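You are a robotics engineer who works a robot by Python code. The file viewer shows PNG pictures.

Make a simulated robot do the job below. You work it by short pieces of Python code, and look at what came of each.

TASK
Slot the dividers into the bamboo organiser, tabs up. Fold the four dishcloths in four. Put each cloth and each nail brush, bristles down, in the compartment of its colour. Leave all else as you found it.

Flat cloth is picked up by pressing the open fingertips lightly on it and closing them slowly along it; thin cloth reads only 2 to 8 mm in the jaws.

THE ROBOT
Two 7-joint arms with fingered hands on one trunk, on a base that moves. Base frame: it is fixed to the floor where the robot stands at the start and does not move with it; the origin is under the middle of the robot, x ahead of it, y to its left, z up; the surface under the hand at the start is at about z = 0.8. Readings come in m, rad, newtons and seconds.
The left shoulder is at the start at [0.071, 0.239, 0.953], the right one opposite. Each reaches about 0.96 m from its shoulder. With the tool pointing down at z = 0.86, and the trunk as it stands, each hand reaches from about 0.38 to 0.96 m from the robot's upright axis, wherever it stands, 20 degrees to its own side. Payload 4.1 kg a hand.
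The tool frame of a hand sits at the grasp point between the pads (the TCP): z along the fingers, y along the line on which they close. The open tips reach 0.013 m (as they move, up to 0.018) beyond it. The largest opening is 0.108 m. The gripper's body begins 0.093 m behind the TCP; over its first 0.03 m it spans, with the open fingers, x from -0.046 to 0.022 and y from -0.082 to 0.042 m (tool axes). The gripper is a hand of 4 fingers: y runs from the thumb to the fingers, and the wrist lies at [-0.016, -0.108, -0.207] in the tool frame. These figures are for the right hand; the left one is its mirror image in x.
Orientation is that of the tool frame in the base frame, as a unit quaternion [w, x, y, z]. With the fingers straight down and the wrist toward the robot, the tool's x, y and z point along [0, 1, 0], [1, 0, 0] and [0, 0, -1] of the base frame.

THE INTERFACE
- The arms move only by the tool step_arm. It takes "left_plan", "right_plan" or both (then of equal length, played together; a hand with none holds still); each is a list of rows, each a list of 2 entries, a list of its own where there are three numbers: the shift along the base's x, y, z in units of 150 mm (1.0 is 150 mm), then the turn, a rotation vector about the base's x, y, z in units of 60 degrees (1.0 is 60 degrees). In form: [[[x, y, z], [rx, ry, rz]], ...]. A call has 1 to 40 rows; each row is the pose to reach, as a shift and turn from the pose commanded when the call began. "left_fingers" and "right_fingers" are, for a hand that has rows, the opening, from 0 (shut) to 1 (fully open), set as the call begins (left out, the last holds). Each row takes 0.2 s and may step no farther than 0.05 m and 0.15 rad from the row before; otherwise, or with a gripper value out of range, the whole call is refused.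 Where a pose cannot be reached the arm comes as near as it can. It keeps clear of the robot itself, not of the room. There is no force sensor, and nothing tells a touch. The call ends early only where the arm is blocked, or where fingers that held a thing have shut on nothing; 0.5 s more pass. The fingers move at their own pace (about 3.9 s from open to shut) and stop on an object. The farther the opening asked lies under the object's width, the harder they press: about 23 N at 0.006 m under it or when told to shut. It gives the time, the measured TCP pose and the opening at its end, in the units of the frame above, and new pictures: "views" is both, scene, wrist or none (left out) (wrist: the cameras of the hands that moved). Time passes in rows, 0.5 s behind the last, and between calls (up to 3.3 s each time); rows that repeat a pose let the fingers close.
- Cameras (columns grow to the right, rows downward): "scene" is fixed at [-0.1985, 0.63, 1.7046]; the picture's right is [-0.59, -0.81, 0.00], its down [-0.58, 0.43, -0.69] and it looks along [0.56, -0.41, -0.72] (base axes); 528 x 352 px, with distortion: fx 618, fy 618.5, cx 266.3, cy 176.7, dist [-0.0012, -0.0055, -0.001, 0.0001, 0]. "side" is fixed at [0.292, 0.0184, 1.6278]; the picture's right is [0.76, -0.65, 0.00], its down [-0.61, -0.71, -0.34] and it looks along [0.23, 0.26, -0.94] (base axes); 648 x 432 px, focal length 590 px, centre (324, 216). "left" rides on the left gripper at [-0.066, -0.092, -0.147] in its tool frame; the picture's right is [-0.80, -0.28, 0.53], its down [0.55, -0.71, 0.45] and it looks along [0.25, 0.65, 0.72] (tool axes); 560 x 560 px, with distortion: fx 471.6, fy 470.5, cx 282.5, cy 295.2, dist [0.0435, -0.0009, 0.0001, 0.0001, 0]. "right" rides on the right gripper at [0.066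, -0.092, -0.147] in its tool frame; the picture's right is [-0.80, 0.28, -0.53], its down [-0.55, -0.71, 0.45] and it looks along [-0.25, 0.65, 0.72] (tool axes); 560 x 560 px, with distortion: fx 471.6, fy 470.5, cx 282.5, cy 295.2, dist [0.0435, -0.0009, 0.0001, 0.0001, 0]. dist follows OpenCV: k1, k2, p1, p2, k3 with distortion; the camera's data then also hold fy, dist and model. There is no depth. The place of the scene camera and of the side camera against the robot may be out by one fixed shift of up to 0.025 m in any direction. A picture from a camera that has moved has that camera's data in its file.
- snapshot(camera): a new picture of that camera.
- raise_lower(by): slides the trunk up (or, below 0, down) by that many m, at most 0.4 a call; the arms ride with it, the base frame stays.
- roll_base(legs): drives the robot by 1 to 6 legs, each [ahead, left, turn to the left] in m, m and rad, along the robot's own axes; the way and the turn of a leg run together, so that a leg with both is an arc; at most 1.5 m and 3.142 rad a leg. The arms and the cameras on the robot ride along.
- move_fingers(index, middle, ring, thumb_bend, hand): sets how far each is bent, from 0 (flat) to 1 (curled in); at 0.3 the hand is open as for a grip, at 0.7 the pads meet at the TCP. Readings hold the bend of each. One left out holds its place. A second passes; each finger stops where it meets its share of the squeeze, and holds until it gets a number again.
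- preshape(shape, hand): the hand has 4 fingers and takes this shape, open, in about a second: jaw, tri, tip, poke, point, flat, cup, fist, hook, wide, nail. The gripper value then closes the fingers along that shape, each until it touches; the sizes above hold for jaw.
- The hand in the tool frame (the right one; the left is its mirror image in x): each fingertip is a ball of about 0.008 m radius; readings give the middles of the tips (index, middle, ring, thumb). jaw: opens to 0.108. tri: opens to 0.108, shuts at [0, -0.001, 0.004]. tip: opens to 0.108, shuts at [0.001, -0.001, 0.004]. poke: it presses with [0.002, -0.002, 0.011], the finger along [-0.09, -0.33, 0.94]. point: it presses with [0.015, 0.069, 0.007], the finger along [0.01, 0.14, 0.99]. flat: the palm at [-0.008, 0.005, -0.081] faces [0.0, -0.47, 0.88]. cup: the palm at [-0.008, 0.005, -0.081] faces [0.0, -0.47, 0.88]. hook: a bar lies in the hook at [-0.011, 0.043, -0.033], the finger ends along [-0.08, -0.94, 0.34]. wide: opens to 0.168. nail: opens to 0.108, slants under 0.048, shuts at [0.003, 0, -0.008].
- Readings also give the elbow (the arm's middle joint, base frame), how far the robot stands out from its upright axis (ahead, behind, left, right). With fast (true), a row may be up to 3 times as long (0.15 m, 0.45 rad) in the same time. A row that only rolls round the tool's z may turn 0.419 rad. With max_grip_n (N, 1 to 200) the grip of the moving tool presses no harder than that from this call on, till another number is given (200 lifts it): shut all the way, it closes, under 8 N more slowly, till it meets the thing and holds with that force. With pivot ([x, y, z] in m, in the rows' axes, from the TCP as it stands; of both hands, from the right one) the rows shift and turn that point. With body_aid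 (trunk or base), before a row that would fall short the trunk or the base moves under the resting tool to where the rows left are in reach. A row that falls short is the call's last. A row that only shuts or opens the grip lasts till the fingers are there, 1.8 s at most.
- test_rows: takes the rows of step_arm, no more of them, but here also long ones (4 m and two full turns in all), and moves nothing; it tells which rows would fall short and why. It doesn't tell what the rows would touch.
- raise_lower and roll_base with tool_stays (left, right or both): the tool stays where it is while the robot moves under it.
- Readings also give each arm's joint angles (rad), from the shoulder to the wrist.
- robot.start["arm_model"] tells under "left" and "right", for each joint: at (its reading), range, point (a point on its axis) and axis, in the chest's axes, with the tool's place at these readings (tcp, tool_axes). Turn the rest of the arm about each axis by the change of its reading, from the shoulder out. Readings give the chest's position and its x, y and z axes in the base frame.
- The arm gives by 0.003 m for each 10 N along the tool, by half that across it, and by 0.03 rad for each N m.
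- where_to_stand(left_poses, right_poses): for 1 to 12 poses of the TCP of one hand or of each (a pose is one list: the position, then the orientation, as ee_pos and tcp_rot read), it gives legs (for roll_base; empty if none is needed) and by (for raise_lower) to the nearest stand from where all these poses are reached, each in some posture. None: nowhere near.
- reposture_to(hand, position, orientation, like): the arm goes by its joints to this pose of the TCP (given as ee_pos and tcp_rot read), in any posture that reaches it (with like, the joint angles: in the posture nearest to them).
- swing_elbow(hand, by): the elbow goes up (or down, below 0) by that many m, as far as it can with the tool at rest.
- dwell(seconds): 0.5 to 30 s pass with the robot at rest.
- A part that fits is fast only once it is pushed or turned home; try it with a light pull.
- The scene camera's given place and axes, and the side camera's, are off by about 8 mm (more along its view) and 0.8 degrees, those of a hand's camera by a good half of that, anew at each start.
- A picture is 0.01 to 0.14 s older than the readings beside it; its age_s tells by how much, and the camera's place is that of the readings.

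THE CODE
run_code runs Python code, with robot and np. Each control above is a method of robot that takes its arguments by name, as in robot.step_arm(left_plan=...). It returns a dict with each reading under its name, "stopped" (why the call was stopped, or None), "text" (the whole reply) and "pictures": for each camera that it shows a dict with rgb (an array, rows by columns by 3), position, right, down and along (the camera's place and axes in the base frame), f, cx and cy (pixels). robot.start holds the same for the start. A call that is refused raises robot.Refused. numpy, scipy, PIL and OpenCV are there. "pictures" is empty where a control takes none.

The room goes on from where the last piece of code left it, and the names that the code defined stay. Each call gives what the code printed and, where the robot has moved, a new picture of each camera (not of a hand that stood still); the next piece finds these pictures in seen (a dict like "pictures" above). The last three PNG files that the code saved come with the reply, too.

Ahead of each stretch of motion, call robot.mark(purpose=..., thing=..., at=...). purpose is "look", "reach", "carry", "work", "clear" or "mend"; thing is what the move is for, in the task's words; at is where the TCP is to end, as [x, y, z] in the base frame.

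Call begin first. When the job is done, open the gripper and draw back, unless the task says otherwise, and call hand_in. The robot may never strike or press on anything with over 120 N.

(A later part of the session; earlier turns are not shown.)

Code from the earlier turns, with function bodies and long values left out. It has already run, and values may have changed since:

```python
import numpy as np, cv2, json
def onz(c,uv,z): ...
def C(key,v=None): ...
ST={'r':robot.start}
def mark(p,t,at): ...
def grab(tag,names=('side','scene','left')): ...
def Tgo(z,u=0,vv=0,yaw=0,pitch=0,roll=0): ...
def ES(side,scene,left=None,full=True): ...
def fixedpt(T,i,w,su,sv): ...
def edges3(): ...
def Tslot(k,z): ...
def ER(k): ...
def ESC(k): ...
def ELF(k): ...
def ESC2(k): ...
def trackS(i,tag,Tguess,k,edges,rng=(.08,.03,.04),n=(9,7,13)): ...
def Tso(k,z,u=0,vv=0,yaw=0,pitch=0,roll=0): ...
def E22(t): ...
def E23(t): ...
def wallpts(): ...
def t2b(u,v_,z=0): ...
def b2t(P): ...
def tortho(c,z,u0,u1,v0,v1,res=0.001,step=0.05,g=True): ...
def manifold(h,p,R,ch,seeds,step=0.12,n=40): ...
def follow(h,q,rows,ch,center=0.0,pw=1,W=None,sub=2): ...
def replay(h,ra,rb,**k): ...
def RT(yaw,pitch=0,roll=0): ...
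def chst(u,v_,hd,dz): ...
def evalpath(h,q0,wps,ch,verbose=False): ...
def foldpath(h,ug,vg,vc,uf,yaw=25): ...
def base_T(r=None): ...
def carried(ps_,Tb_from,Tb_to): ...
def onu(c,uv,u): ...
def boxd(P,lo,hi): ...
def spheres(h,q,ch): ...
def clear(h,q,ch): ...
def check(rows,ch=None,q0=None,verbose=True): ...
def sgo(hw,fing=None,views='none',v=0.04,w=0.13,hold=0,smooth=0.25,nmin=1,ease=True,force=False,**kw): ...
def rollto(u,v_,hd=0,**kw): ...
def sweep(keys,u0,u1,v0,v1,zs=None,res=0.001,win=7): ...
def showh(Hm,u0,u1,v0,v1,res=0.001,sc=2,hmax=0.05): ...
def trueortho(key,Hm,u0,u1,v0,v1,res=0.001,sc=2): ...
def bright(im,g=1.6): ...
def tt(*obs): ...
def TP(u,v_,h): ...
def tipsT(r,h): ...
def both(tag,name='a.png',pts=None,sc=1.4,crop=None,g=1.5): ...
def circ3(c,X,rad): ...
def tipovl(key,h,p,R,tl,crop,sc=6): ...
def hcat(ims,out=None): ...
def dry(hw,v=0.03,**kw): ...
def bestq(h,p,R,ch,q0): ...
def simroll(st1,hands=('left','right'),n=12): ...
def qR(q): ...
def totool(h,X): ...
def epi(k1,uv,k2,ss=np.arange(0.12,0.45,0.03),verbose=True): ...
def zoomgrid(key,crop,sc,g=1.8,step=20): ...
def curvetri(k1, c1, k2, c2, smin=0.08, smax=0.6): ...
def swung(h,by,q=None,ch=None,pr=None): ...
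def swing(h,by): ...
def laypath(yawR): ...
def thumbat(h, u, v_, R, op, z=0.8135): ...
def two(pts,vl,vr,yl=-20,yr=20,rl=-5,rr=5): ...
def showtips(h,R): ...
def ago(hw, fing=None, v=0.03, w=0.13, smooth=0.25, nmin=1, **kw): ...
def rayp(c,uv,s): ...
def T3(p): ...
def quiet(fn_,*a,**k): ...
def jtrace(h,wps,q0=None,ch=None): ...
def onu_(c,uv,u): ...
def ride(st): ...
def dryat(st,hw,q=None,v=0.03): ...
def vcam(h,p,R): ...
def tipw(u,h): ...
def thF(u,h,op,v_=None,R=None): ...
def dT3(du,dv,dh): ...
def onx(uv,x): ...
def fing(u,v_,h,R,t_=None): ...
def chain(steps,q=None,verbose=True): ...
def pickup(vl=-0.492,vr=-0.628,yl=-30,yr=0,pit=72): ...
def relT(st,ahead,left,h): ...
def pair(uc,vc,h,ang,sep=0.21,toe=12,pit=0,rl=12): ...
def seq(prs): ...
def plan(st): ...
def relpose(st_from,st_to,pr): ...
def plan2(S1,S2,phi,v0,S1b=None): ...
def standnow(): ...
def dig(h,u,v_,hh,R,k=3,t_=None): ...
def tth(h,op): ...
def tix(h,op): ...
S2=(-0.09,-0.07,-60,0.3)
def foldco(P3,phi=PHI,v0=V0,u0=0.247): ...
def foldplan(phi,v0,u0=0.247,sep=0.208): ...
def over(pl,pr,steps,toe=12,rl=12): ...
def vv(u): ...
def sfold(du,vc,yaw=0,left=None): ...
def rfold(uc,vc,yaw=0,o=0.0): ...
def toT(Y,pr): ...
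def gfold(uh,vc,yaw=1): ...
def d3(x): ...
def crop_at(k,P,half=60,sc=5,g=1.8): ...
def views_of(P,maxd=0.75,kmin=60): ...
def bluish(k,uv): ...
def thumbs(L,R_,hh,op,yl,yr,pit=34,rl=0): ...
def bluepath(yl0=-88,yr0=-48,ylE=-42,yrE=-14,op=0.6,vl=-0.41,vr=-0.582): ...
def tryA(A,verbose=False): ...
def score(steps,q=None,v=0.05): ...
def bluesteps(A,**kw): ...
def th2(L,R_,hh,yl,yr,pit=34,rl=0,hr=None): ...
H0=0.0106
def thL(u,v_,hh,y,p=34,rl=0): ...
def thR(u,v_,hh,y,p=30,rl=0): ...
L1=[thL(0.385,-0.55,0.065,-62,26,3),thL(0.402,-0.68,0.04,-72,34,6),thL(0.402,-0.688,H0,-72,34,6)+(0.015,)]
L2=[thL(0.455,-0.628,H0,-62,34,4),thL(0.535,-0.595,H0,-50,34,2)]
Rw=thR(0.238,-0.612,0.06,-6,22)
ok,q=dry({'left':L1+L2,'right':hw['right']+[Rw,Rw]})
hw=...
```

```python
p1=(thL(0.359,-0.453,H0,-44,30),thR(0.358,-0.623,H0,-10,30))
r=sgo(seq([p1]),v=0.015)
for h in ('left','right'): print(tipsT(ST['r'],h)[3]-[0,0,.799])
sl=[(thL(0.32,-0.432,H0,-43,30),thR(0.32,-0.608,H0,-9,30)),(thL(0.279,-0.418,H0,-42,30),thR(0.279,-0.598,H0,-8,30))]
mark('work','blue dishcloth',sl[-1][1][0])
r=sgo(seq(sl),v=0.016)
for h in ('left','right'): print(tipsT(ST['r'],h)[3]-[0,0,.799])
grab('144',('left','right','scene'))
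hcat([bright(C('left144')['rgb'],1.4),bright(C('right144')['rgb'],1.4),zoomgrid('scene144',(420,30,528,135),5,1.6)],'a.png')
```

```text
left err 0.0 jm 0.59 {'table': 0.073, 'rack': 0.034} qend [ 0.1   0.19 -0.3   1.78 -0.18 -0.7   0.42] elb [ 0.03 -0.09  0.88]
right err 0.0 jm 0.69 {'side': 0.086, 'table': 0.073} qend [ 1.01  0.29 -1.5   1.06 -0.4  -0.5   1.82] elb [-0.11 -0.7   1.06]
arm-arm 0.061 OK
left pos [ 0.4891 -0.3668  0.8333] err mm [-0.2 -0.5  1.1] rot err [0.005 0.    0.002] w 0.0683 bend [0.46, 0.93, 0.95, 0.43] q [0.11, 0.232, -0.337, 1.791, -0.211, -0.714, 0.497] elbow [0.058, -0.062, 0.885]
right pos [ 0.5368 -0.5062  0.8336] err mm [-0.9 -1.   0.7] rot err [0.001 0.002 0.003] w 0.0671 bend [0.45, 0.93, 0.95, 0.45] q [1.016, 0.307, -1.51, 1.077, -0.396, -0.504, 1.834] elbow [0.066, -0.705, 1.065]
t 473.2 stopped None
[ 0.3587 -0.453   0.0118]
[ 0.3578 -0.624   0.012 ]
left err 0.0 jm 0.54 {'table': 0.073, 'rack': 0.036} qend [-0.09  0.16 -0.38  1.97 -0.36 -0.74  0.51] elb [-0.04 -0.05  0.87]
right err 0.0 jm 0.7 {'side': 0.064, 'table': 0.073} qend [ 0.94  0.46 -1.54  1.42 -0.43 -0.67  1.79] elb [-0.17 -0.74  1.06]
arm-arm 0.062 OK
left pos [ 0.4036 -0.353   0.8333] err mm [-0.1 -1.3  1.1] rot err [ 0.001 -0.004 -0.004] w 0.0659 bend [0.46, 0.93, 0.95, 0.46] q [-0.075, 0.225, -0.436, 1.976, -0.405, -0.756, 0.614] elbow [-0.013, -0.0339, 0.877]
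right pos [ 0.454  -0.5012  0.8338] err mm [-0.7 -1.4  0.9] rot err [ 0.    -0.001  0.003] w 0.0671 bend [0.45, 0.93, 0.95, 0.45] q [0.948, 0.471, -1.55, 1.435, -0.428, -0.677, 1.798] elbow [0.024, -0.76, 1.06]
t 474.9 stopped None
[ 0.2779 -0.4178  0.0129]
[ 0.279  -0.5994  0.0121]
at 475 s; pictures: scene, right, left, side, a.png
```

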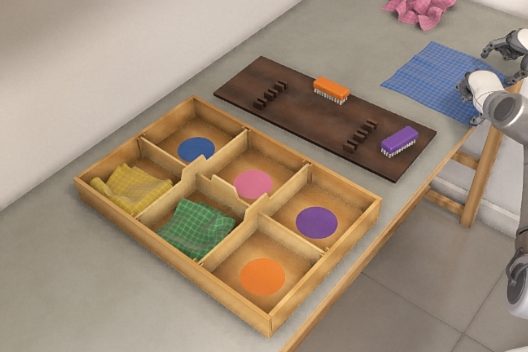

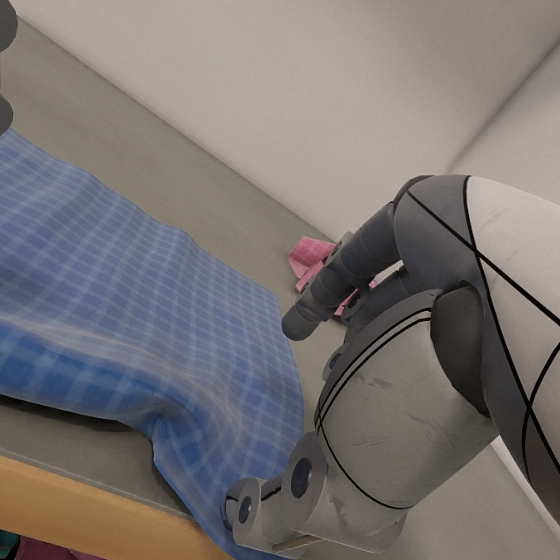

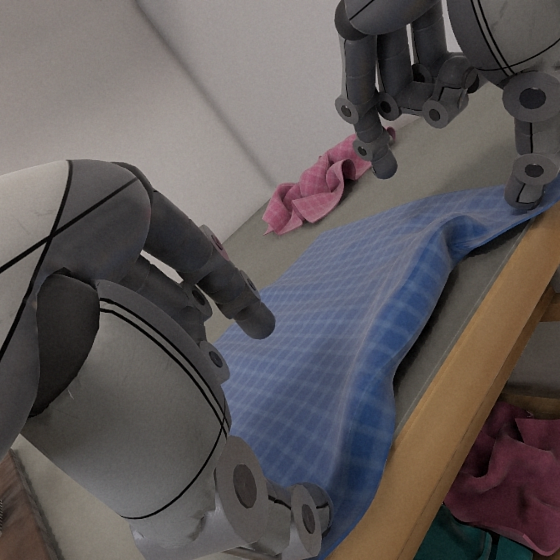

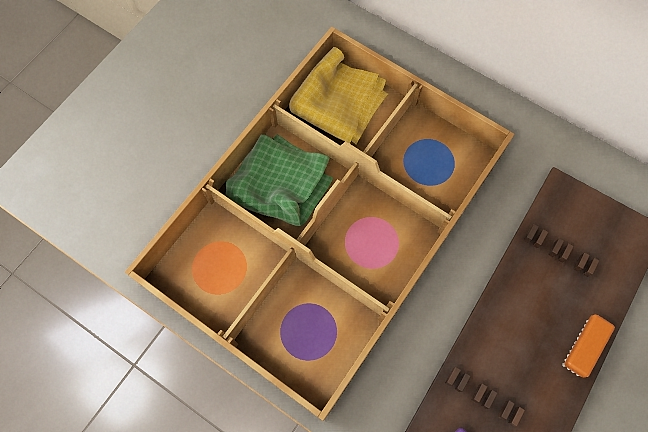

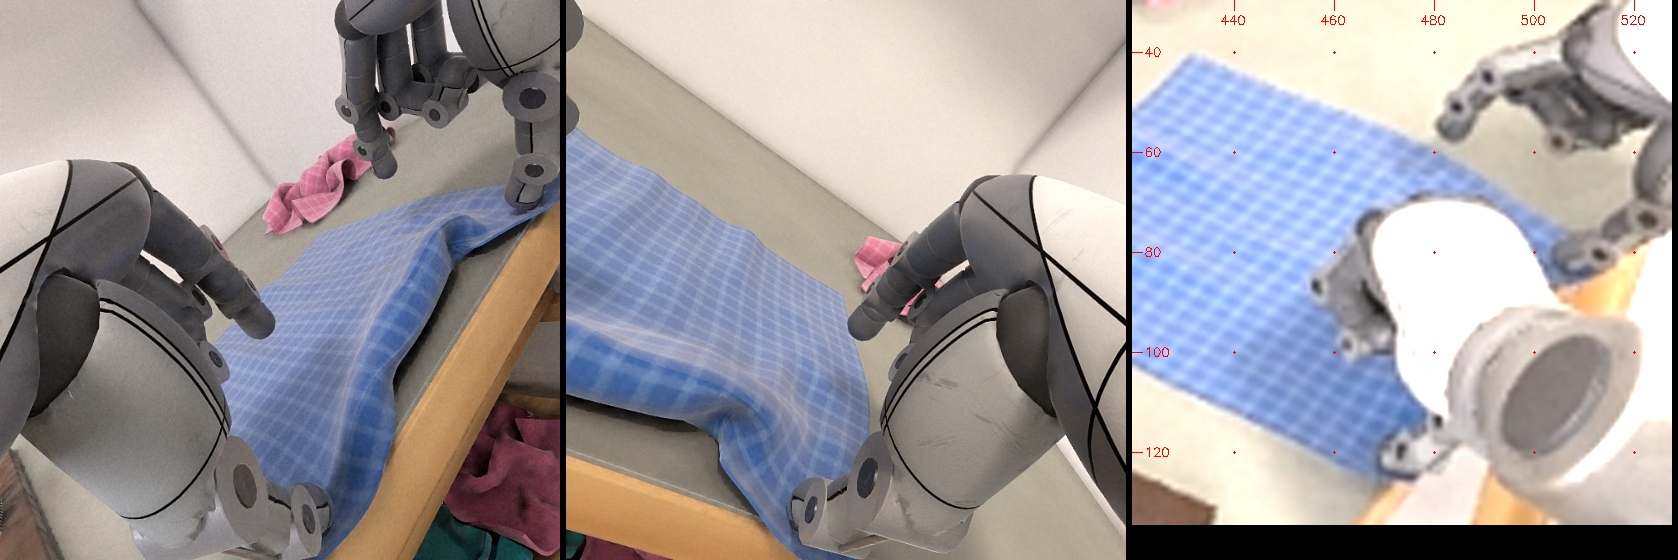

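```python
nd=[(thL(0.274,-0.417,0.0103,-42,30),thR(0.274,-0.598,0.0103,-8,30)),(thL(0.268,-0.416,0.008,-42,30),thR(0.268,-0.598,0.008,-8,30))]
r=sgo(seq(nd),v=0.006,ease=False,smooth=0.1)
out=[(thL(0.255,-0.41,0.02,-42,33),thR(0.255,-0.598,0.02,-8,33)),(thL(0.222,-0.385,0.012,-42,42),thR(0.215,-0.598,0.012,-8,42))]
mark('reach','blue dishcloth',out[-1][1][0])
r=sgo(seq(out),v=0.02,fing={'left':0.5,'right':0.5})
grab('145',('left','right','scene'))
hcat([bright(C('left145')['rgb'],1.4),bright(C('right145')['rgb'],1.4),zoomgrid('scene145',(420,30,528,135),5,1.6)],'a.png')
hcat([bright(tortho(C(k),0.799+0.001,0.22,0.36,-0.68,-0.36,res=0.0004,step=0.02),1.5) for k in ('left145','right145')],'b.png')
```

```text
left err 0.0 jm 0.53 {'table': 0.07, 'rack': 0.056} qend [-0.1   0.22 -0.44  1.98 -0.42 -0.75  0.62] elb [-0.03 -0.03  0.88]
right err 0.0 jm 0.87 {'side': 0.06, 'table': 0.071} qend [ 0.93  0.48 -1.55  1.45 -0.44 -0.68  1.8 ] elb [-0.17 -0.74  1.06]
arm-arm 0.071 OK
left pos [ 0.3925 -0.3532  0.8312] err mm [-0.1 -0.7  1.6] rot err [ 0.004 -0.002 -0.003] w 0.0659 bend [0.46, 0.93, 0.95, 0.44] q [-0.099, 0.216, -0.445, 1.99, -0.422, -0.754, 0.611] elbow [-0.023, -0.033, 0.876]
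right pos [ 0.4431 -0.5037  0.8308] err mm [-1.  -1.1  0.5] rot err [ 0.    -0.001  0.003] w 0.0686 bend [0.45, 0.93, 0.95, 0.44] q [0.929, 0.489, -1.548, 1.464, -0.442, -0.688, 1.794] elbow [0.016, -0.765, 1.056]
t 475.8 stopped None
left err 0.0 jm 0.48 {'table': 0.074, 'rack': 0.06} qend [-0.36  0.07 -0.38  2.01 -0.7  -0.35  0.67] elb [-0.14 -0.01  0.89]
right err 0.0 jm 0.89 {'side': 0.054, 'table': 0.075} qend [ 0.73  0.57 -1.44  1.55 -0.9  -0.71  1.98] elb [-0.25 -0.75  1.01]
arm-arm 0.074 OK
left pos [ 0.3357 -0.3321  0.8403] err mm [ 0.3 -0.4  0.3] rot err [0.003 0.001 0.002] w 0.055 bend [0.5, 0.93, 0.95, 0.48] q [-0.328, 0.187, -0.435, 1.984, -0.888, -0.396, 0.953] elbow [-0.112, -0.009, 0.888]
right pos [ 0.3864 -0.5181  0.8413] err mm [-0.8 -1.5  0.4] rot err [-0.002  0.003 -0.   ] w 0.0542 bend [0.49, 0.93, 0.95, 0.51] q [0.731, 0.581, -1.445, 1.566, -0.894, -0.721, 1.976] elbow [-0.054, -0.788, 1.017]
t 477.9 stopped None
at 478 s; pictures: scene, right, left, side, a.png, b.png
```

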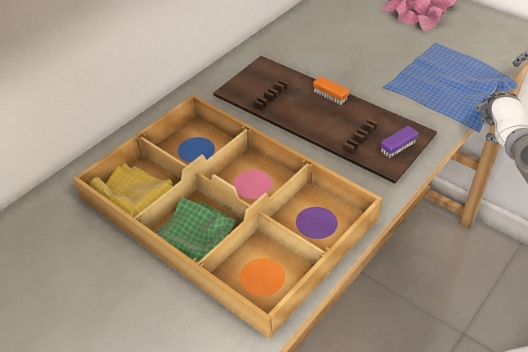

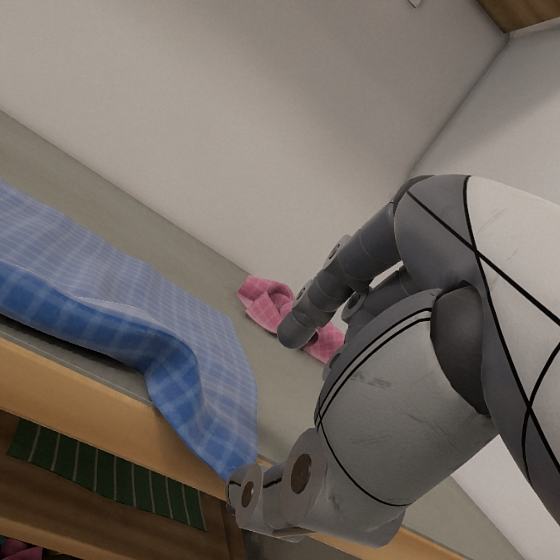

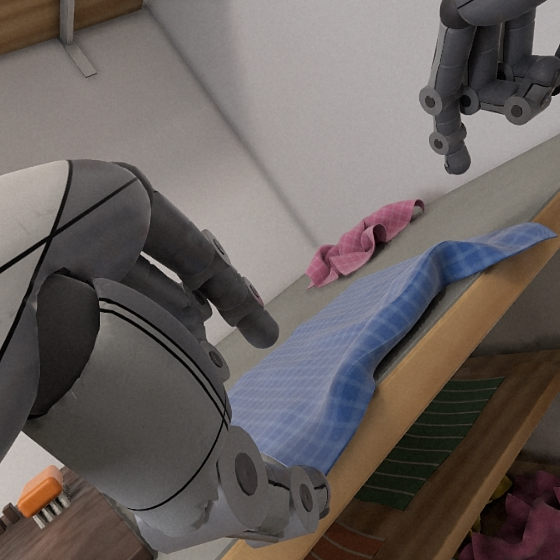

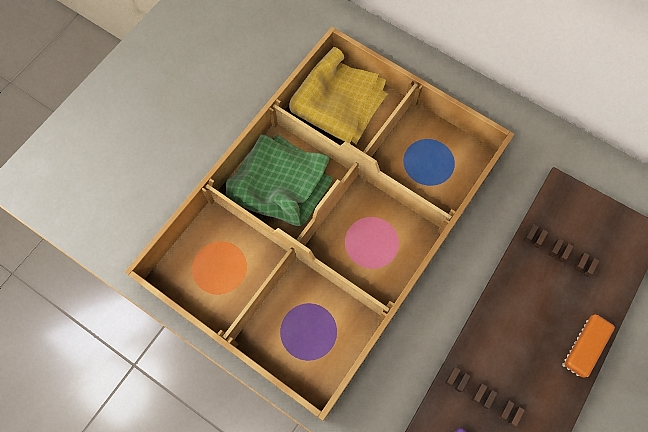

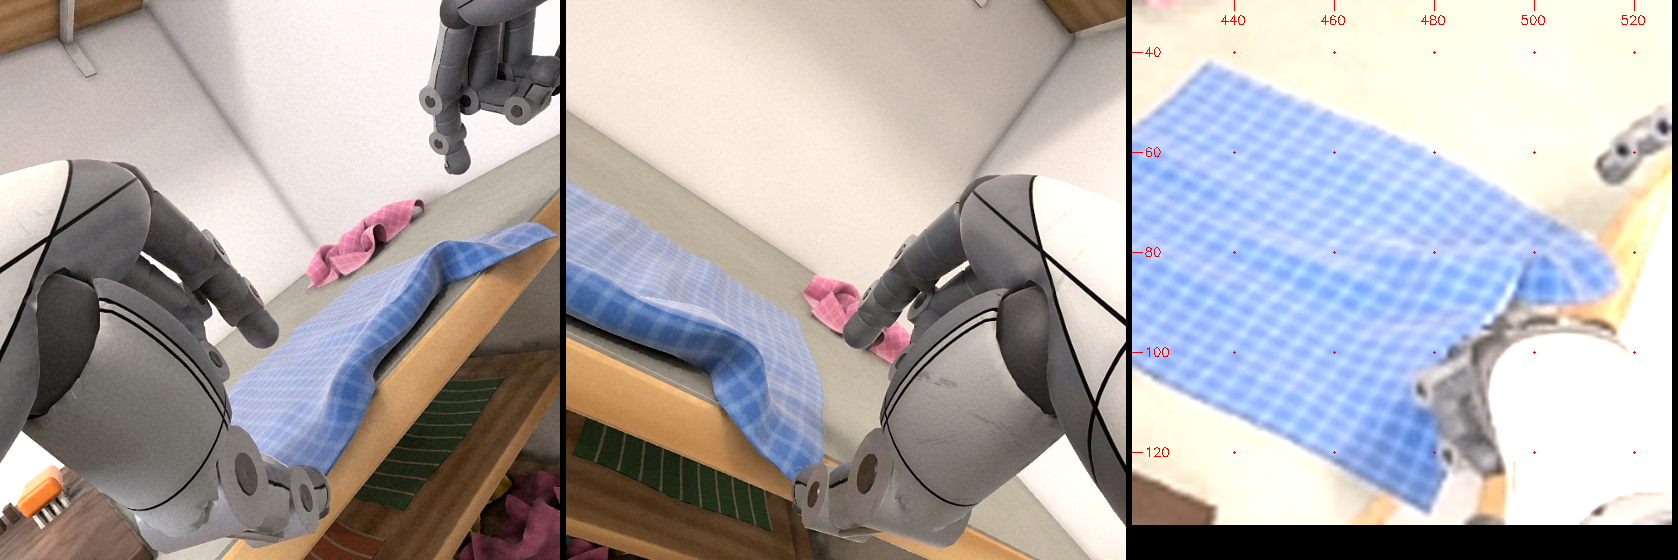

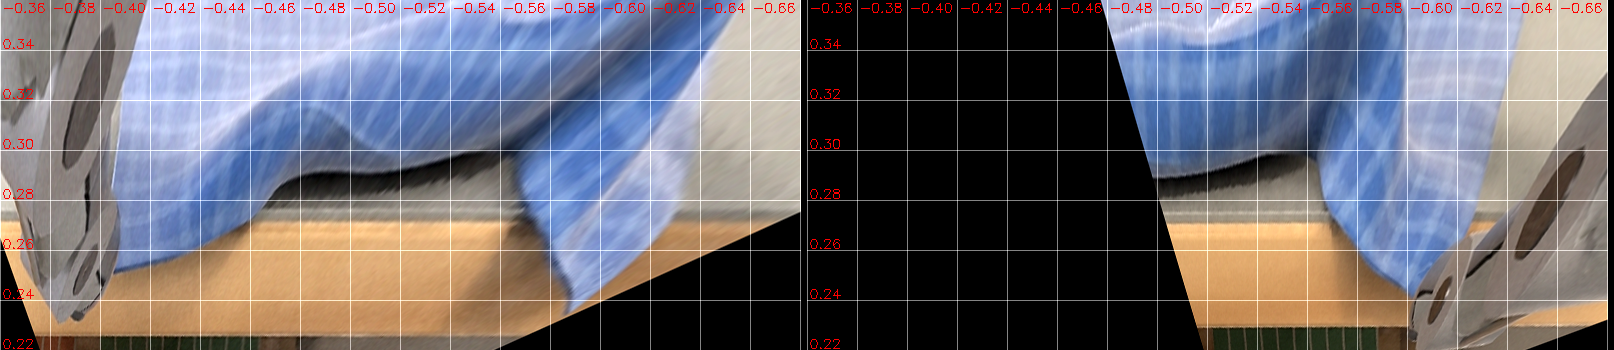

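```python
tt(('left145',(557,236)),('scene145',(517,87.5)))
print([onu_(C('left145'),(557,236),u) for u in (0.235,0.24,0.245,0.25)])
print(b2t(onz(C('scene145'),np.array([479.5,132.]),0.799)))
hcat([zoomgrid('right145',(170,400,290,520),6,1.8),zoomgrid('left145',(470,190,560,290),7,1.8)],'a.png')
```

```text
[ 0.2567 -0.6189 -0.0116] [array([-0.5,  1.3]), array([ 0.3, -0.2])]
[array([ 0.235 , -0.587 ,  0.0008]), array([ 0.24  , -0.5946, -0.002 ]), array([ 0.245 , -0.6022, -0.0048]), array([ 0.25  , -0.6098, -0.0076])]
[ 0.2534 -0.4035  0.799 ]
at 478 s; pictures: a.png
```

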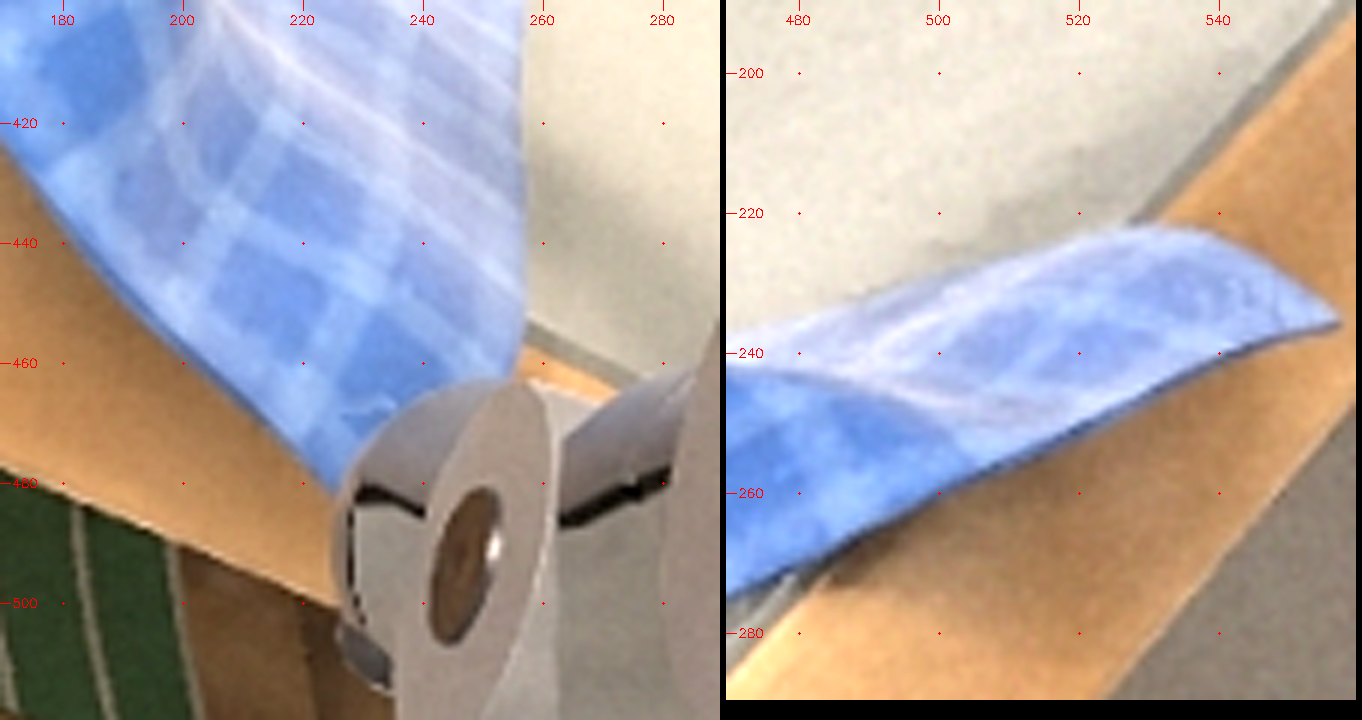

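```python
yl,yr=-42,-8
def tL_(u,v_,hh,p,op=0.5): return dig('left',u,v_,hh,RT(yl,p,0),t_=tth('left',op))
def tR_(u,v_,hh,p,op=0.5): return dig('right',u,v_,hh,RT(yr,p,0),t_=tth('right',op))
un=[(tL_(0.228,-0.388,-0.022,55),tR_(0.222,-0.60,-0.028,55)),(tL_(0.247,-0.402,-0.027,61),tR_(0.245,-0.604,-0.033,61)),(tL_(0.2635,-0.415,-0.024,62),tR_(0.2635,-0.607,-0.028,62))]
c1=(dig('left',0.2815,-0.431,0.0102,RT(yl,36,0),t_=tix('left',0.1)),dig('right',0.287,-0.611,0.0102,RT(yr,36,0),t_=tix('right',0.1)))
c2=(dig('left',0.2755,-0.4265,0.0102,RT(yl,36,0),t_=tix('left',0)),dig('right',0.278,-0.61,0.0102,RT(yr,36,0),t_=tix('right',0)))
ok,q=dry(seq(un+[c1,c2]))
if ok:
    mark('reach','blue dishcloth',un[-1][1][0])
    r=sgo(seq(un),v=0.02)
    grab('146',('left','right'))
    for h in ('left','right'): print(tipsT(ST['r'],h)[[0,3]]-[0,0,.799])
    hcat([bright(C('left146')['rgb'],1.4),bright(C('right146')['rgb'],1.4)],'a.png')
```

```text
left err 0.001 jm 0.0 {'table': 0.036, 'rack': 0.049} qend [-0.16  0.37 -0.56  1.89 -0.81 -0.58  1.13] elb [-0.02  0.03  0.89]
right err 0.0 jm 0.34 {'side': 0.062, 'table': 0.051} qend [ 0.69  0.49 -1.34  1.42 -0.77 -0.58  1.82] elb [-0.24 -0.72  0.99]
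arm-arm 0.103 OK
left err 0.0015 jm 0.0 {'table': 0.033, 'rack': 0.058} qend [-0.27 -0.39  0.16  1.58 -0.92  0.54  0.57] elb [-0.2  -0.16  0.9 ]
right err 0.0 jm 0.32 {'side': 0.061, 'table': 0.049} qend [ 0.69  0.39 -1.41  1.06 -1.64 -0.86  2.68] elb [-0.22 -0.7   0.98]
arm-arm 0.101 OK
left pos [ 0.3703 -0.3438  0.8088] err mm [-0.3  0.3  0.9] rot err [ 0.001  0.003 -0.   ] w 0.055 bend [0.5, 0.93, 0.95, 0.48] q [-0.119, 0.471, -0.564, 1.585, -2.026, -0.656, 2.416] elbow [0.005, 0.053, 0.905]
right pos [ 0.4207 -0.5161  0.8034] err mm [-1.  -0.2 -0.5] rot err [-0.002  0.006 -0.003] w 0.0542 bend [0.49, 0.93, 0.95, 0.51] q [0.702, 0.407, -1.436, 1.08, -1.607, -0.88, 2.663] elbow [-0.033, -0.732, 0.984]
t 480.1 stopped None
[[ 0.2872 -0.4398  0.0381]
 [ 0.2622 -0.4142 -0.022 ]]
[[ 0.2967 -0.6083  0.0337]
 [ 0.2621 -0.6067 -0.0278]]
at 480 s; pictures: scene, right, left, side, a.png
```

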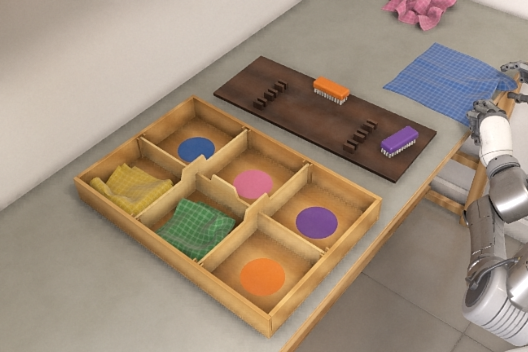

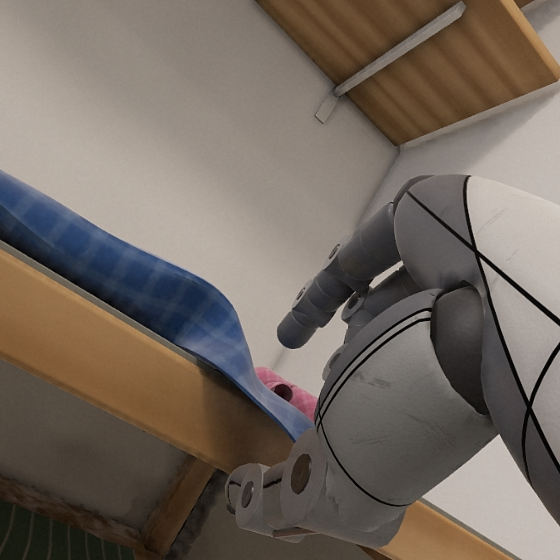

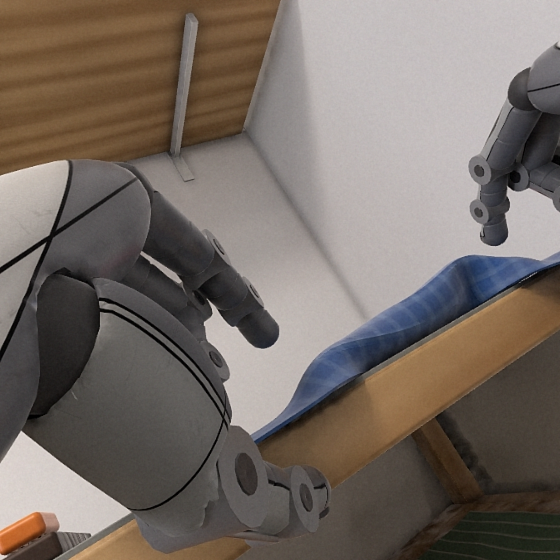

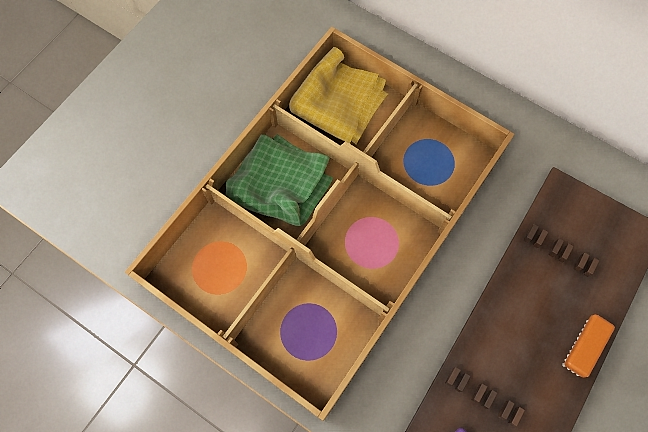

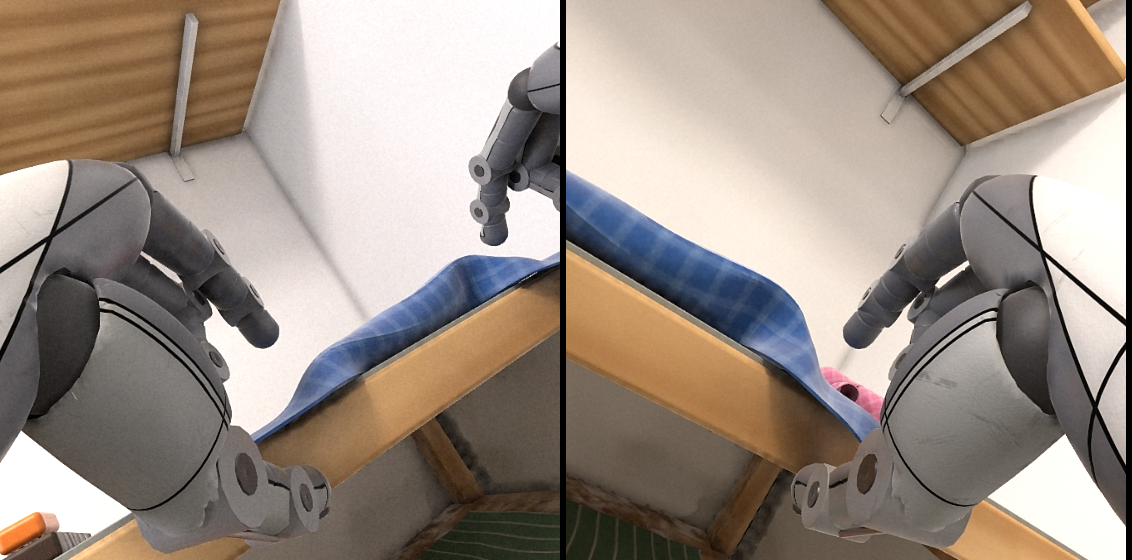

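```python
mark('reach','blue dishcloth',c2[1][0])
r=sgo(seq([c1]),fing={'left':0.1,'right':0.1},nmin=9,max_grip_n=10)
for h in ('left','right'): print(tipsT(ST['r'],h)[[0,3]]-[0,0,.799])
r=sgo(seq([c2]),fing={'left':0.0,'right':0.0},nmin=4,hold=1)
for h in ('left','right'): print(tipsT(ST['r'],h)[[0,3]]-[0,0,.799])
grab('147',('left','right'))
hcat([bright(C('left147')['rgb'],1.4),bright(C('right147')['rgb'],1.4)],'a.png')
```

```text
left err 0.0 jm 0.59 {'table': 0.033, 'rack': 0.048} qend [-0.15  0.38 -0.56  1.87 -0.82 -0.58  1.15] elb [-0.01  0.03  0.89]
right err 0.0 jm 0.34 {'side': 0.075, 'table': 0.049} qend [ 0.74  0.49 -1.4   1.39 -0.79 -0.59  1.9 ] elb [-0.23 -0.73  1.  ]
arm-arm 0.102 OK
left pos [ 0.369  -0.34    0.8068] err mm [-0.5 -0.3  1.9] rot err [ 0.001 -0.001 -0.003] w 0.0109 bend [0.7, 0.98, 1.0, 0.64] q [-0.154, 0.384, -0.567, 1.885, -0.822, -0.583, 1.147] elbow [-0.021, 0.03, 0.894]
right pos [ 0.4185 -0.5207  0.8059] err mm [-0.4 -0.6  1. ] rot err [ 0.001 -0.003  0.   ] w 0.0133 bend [0.7, 0.96, 0.98, 0.65] q [0.752, 0.504, -1.424, 1.407, -0.791, -0.609, 1.925] elbow [-0.033, -0.765, 1.011]
t 482.4 stopped None
[[ 0.2759 -0.429   0.0096]
 [ 0.2642 -0.4157 -0.0012]]
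[[ 0.2826 -0.6087  0.009 ]
 [ 0.2682 -0.6073  0.0013]]
left err 0.0 jm 0.63 {'table': 0.046, 'rack': 0.049} qend [-0.16  0.39 -0.57  1.89 -0.82 -0.58  1.15] elb [-0.01  0.03  0.89]
right err 0.0 jm 0.9 {'side': 0.069, 'table': 0.055} qend [ 0.75  0.51 -1.42  1.42 -0.78 -0.62  1.91] elb [-0.23 -0.73  1.01]
arm-arm 0.103 OK
left pos [ 0.3666 -0.3387  0.8085] err mm [0.2 0.2 0.5] rot err [ 0.004 -0.002 -0.002] w 0.0031 bend [0.7, 1.0, 1.0, 0.67] q [-0.159, 0.387, -0.569, 1.897, -0.82, -0.59, 1.141] elbow [-0.023, 0.032, 0.894]
right pos [ 0.4136 -0.5214  0.8087] err mm [-0.6 -0.4  0.7] rot err [ 0.001 -0.003  0.   ] w 0.0051 bend [0.7, 1.0, 1.0, 0.68] q [0.749, 0.517, -1.426, 1.435, -0.78, -0.621, 1.913] elbow [-0.037, -0.769, 1.012]
t 484.2 stopped None
[[ 0.2725 -0.4265  0.0094]
 [ 0.2629 -0.4163  0.0001]]
[[ 0.2771 -0.6091  0.0117]
 [ 0.2637 -0.6063  0.0032]]
at 484 s; pictures: scene, right, left, side, a.png
```

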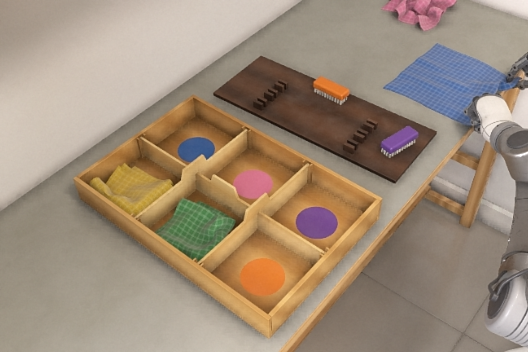

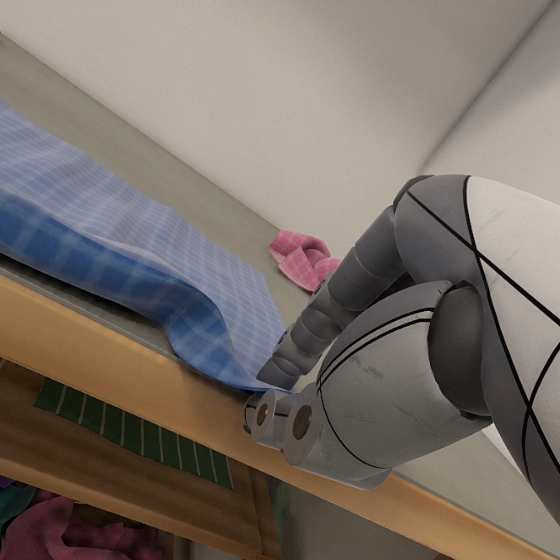

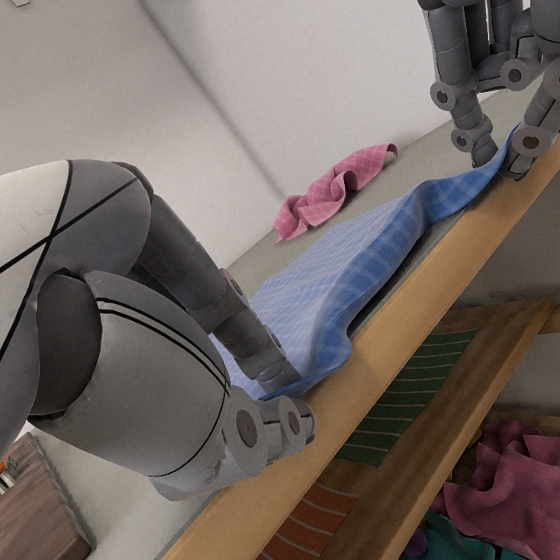

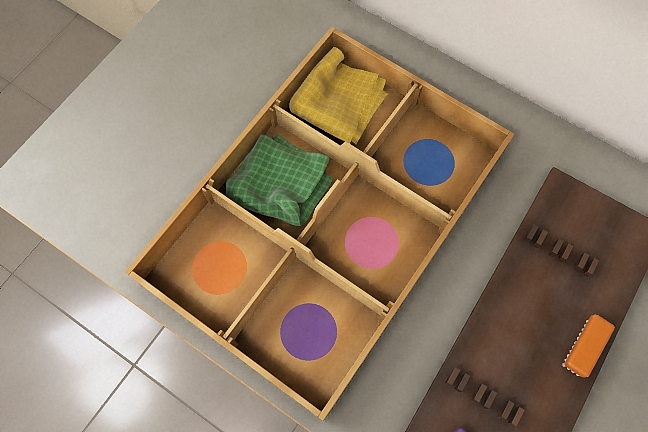

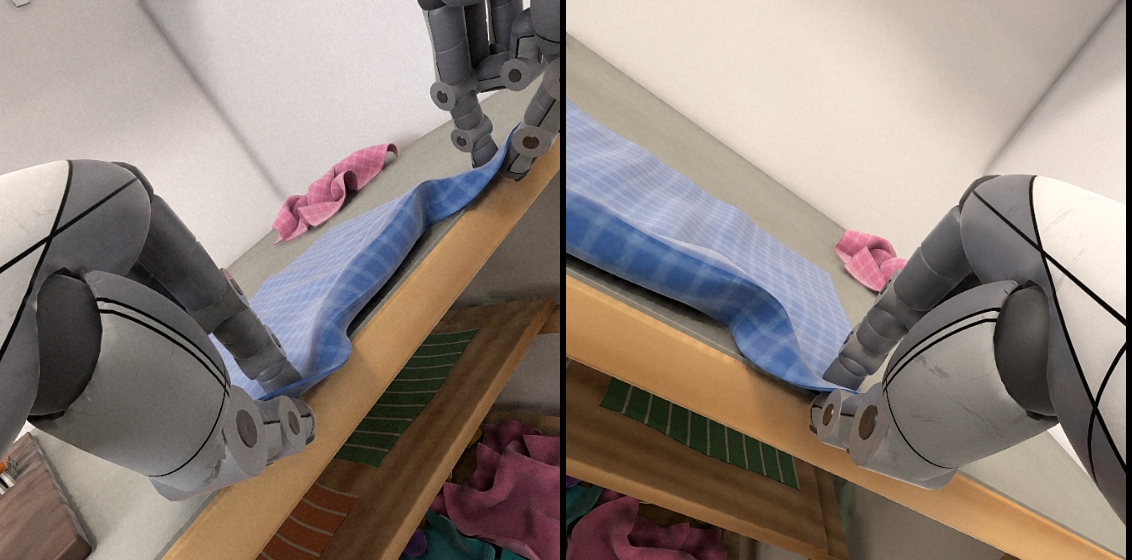

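```python
An=standnow()
Pf=foldplan(12,-0.47,sep=0.205)
liftp=[relpose(S2,An,x) for x in Pf(0.09,0.29)]
print([T3(x[0]) for x in liftp])
l1=((TP(0.285,-0.42,0.07),RT(-45,30,-3)),(TP(0.272,-0.606,0.07),RT(-13,30,3)))
l2=((TP(0.35,-0.405,0.18),RT(-56,16,-8)),(TP(0.275,-0.585,0.18),RT(-28,16,8)))
back=[Pf(0.11,0.255,0,0.008),Pf(0.07,0.225,4,0.008),Pf(0.01,0.178,8,0.008),Pf(-0.04,0.135,8,0.008),Pf(-0.075,0.11,4,0.008)]
fwd=[Pf(-0.02,0.10,-12,0.008),Pf(0.02,0.064,-20,0.008),Pf(0.04,0.026,-24,0.008)]
ok,q=chain([(An,seq([l1,l2,liftp])),(S2,seq(back)),(S2,seq(fwd))])
```

```text
[array([ 0.422, -0.437,  0.291]), array([ 0.251, -0.55 ,  0.291])]
(-0.2721344483933781, -0.2333891428443744, -38.763688901207594, 0.30100000000000005) left err 0.0 jm 0.27 {'shelf': 0.056, 'table': 0.061, 'org': 0.087, 'rack': 0.055} qend [ 0.96  1.19 -0.74  1.84  1.5  -1.09  0.35] elb [ 0.31 -0.    1.23]
     right err 0.0 jm 0.33 {'side': 0.032, 'table': 0.072} qend [ 1.32  0.49 -1.15  2.    0.77 -1.68  1.82] elb [-0.1  -0.75  1.21]
     arm-arm 0.104 OK
(-0.09, -0.07, -60, 0.3) left err 0.0 jm 0.33 {'shelf': 0.033} qend [ 0.3   1.42 -0.71  2.18  1.16 -0.57  0.39] elb [0.52 0.1  1.19]
     right err 0.0 jm 0.19 {} qend [ 1.09  0.23 -1.59  2.09  0.3  -1.82  2.18] elb [-0.08 -0.55  1.08]
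     arm-arm 0.121 OK
(-0.09, -0.07, -60, 0.3) left err 0.0 jm 0.36 {'table': 0.061} qend [ 0.81  0.93 -0.99  1.55  1.34 -1.15  0.26] elb [ 0.51 -0.11  1.12]
     right err 0.0 jm 0.23 {'table': 0.061} qend [ 1.05  0.34 -1.37  1.65  0.83 -1.31  1.76] elb [-0.12 -0.57  1.08]
     arm-arm 0.091 OK
at 484 s; pictures: none, as the robot has not moved
```

```python
mark('work','blue dishcloth',liftp[1][0])
r=sgo(seq([l1,l2,liftp]),v=0.028)
grab('148',('left','right','scene'))
hcat([bright(C('left148')['rgb'],1.4),bright(C('right148')['rgb'],1.4)],'a.png')
```

```text
left err 0.0 jm 0.26 {'shelf': 0.056, 'table': 0.056, 'org': 0.089, 'rack': 0.052} qend [ 0.96  1.19 -0.73  1.85  1.5  -1.09  0.36] elb [ 0.31 -0.    1.23]
right err 0.0 jm 0.32 {'side': 0.03, 'table': 0.066} qend [ 1.32  0.49 -1.15  2.01  0.76 -1.69  1.82] elb [-0.1  -0.76  1.2 ]
arm-arm 0.104 OK
left pos [ 0.5194 -0.317   1.0898] err mm [ 0.2 -0.5 -0.2] rot err [ 0.001 -0.001  0.001] w 0.0 bend [0.7, 0.99, 1.0, 0.7] q [0.934, 1.178, -0.686, 1.876, 1.468, -1.127, 0.379] elbow [0.304, 0.08, 1.217]
right pos [ 0.3814 -0.4695  1.0894] err mm [-0.3 -0.9 -0.6] rot err [ 0.002 -0.001  0.006] w 0.0055 bend [0.7, 1.0, 1.0, 0.68] q [1.321, 0.501, -1.145, 2.035, 0.766, -1.688, 1.827] elbow [0.096, -0.758, 1.207]
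t 488.4 stopped None
at 489 s; pictures: scene, right, left, side, a.png
```

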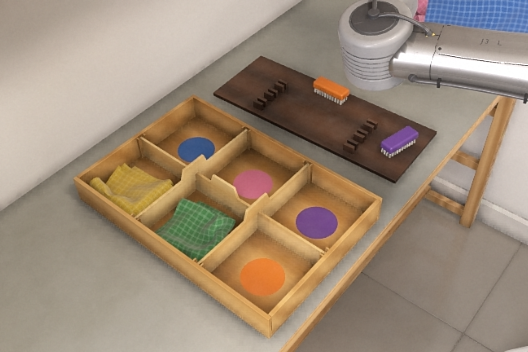

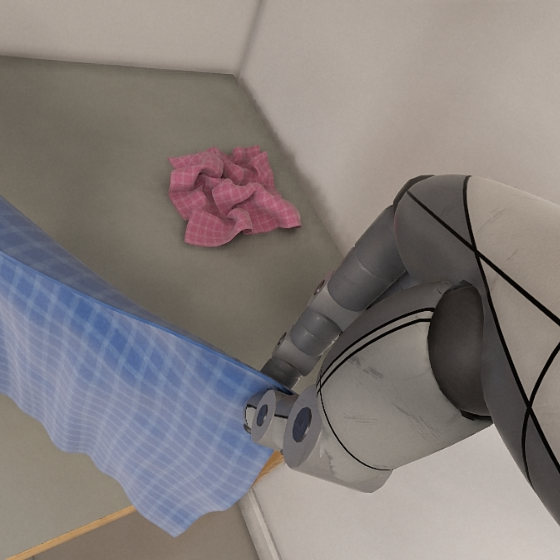

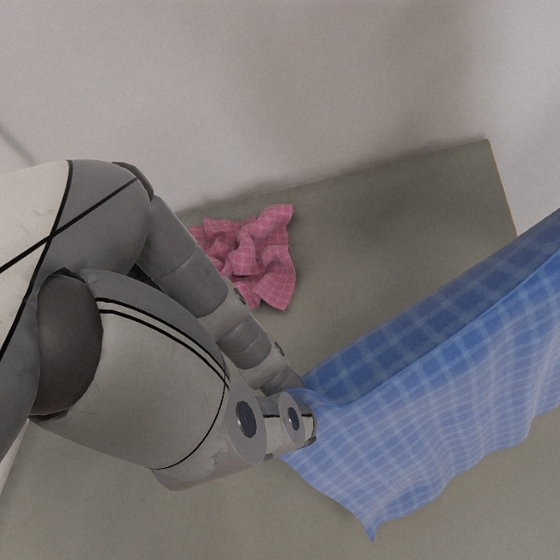

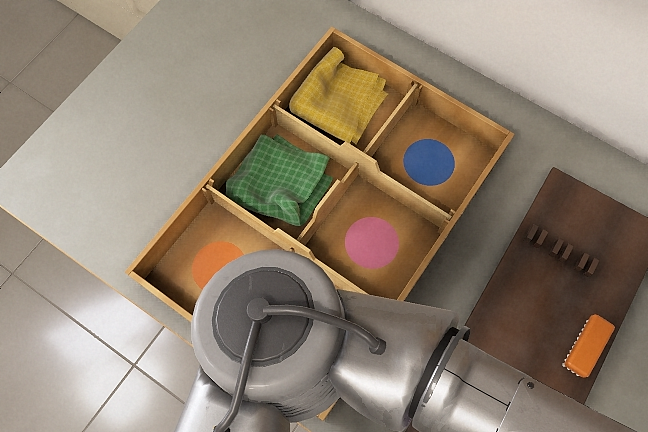

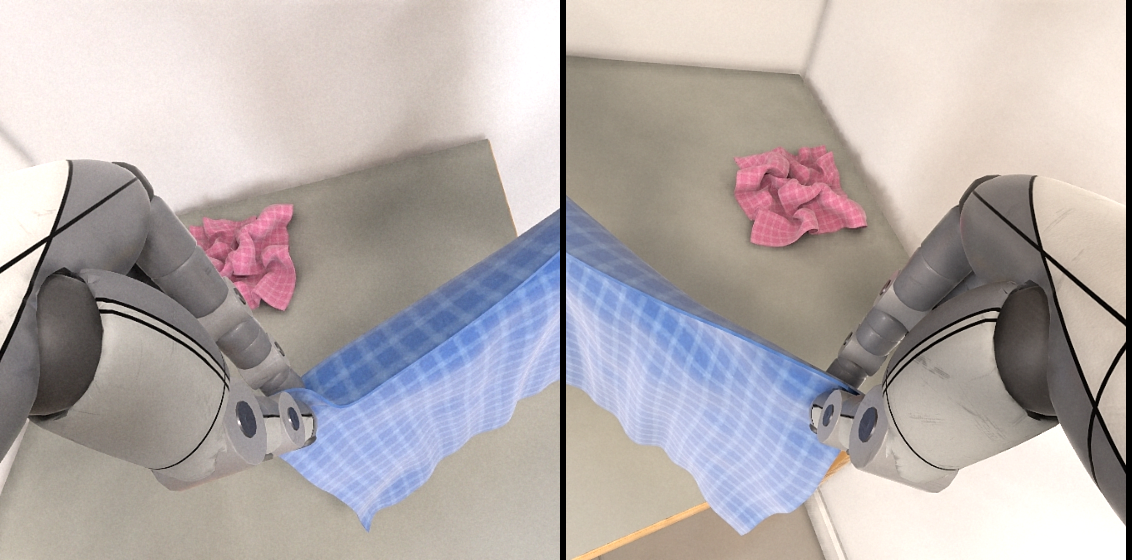

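```python
mark('work','blue dishcloth',Pf(0.09,0.29)[1][0])
r=rollto(*S2[:3])
grab('149',('left','right','scene'))
hcat([bright(C('left149')['rgb'],1.4),bright(C('right149')['rgb'],1.4)],'a.png')
dry(seq(back+fwd))
```

```text
base [-0.0873 -0.067   0.    ] -60.19231043910039 None [0.74, 0.29, 0.63, 0.37] L [ 0.4812 -0.5141  1.0903] R [ 0.2798 -0.556   1.0896]
left err 0.0 jm 0.34 {'shelf': 0.031, 'table': 0.061} qend [ 0.78  0.93 -0.95  1.57  1.31 -1.18  0.26] elb [ 0.51 -0.11  1.11]
right err 0.0 jm 0.2 {'table': 0.061} qend [ 1.05  0.35 -1.37  1.66  0.83 -1.31  1.77] elb [-0.12 -0.58  1.08]
arm-arm 0.091 OK
at 492 s; pictures: scene, right, left, side, a.png
```

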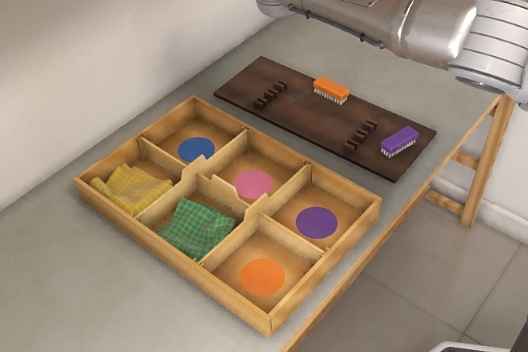

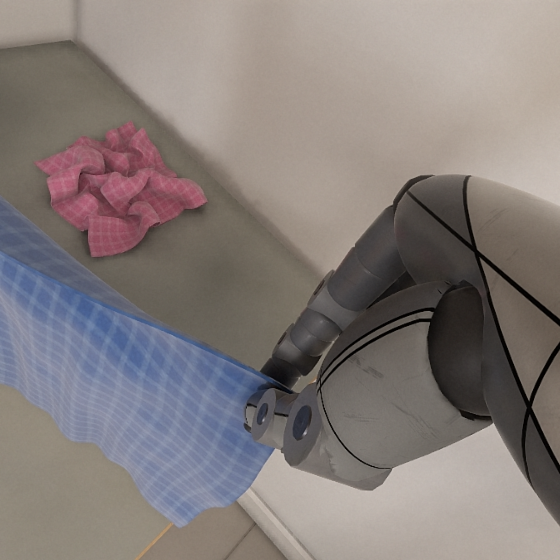

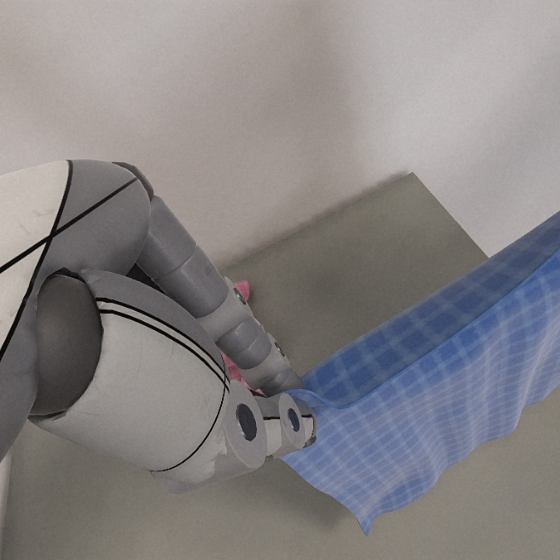

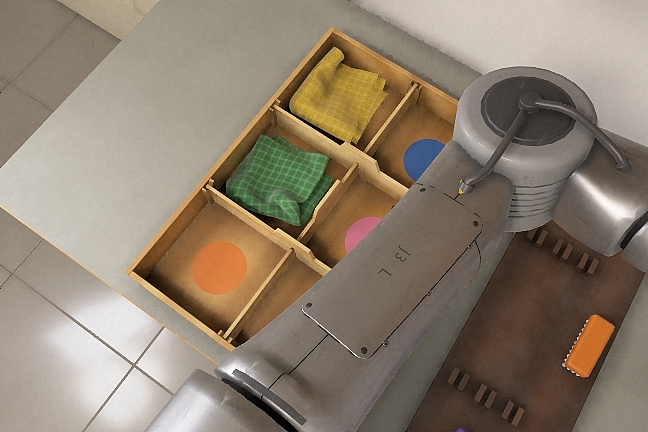

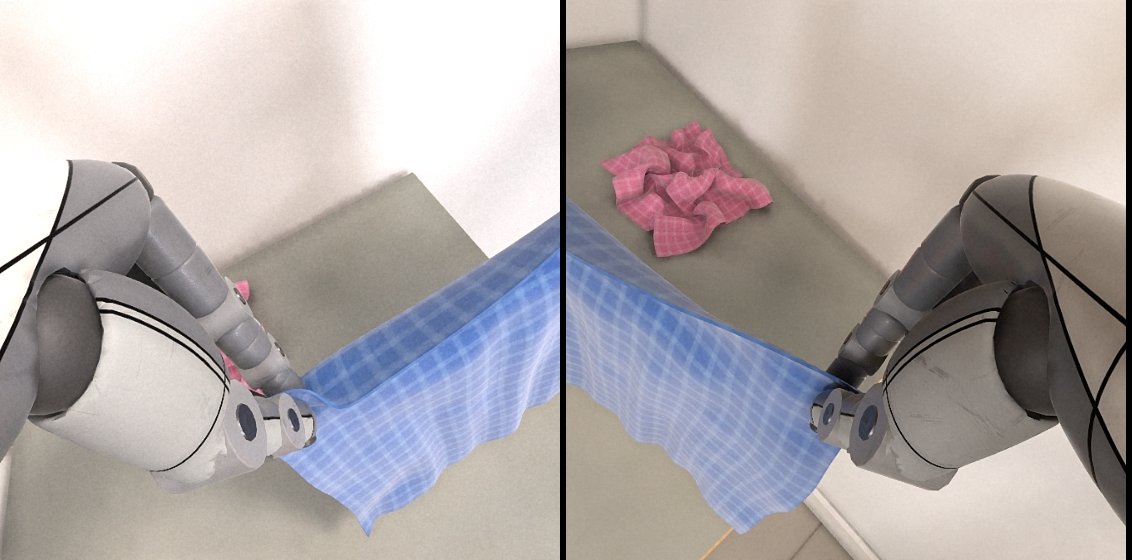

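```python
for hh in (0.045,0.06):
    print(hh,b2t(onz(C('right149'),np.array([178,527.]),0.799+hh)),b2t(onz(C('left149'),np.array([367,537.]),0.799+hh)))
print([[T3(x[0]) for x in b] for b in back])
```

```text
0.045 [ 0.2707 -0.5555  0.844 ] [ 0.5047 -0.5113  0.844 ]
0.06 [ 0.2708 -0.5519  0.859 ] [ 0.5025 -0.5081  0.859 ]
[[array([ 0.495, -0.53 ,  0.255]), array([ 0.295, -0.572,  0.255])], [array([ 0.487, -0.491,  0.225]), array([ 0.286, -0.533,  0.225])], [array([ 0.475, -0.432,  0.178]), array([ 0.274, -0.474,  0.178])], [array([ 0.464, -0.383,  0.135]), array([ 0.264, -0.426,  0.135])], [array([ 0.457, -0.349,  0.11 ]), array([ 0.256, -0.391,  0.11 ])]]
at 492 s; pictures: none, as the robot has not moved
```

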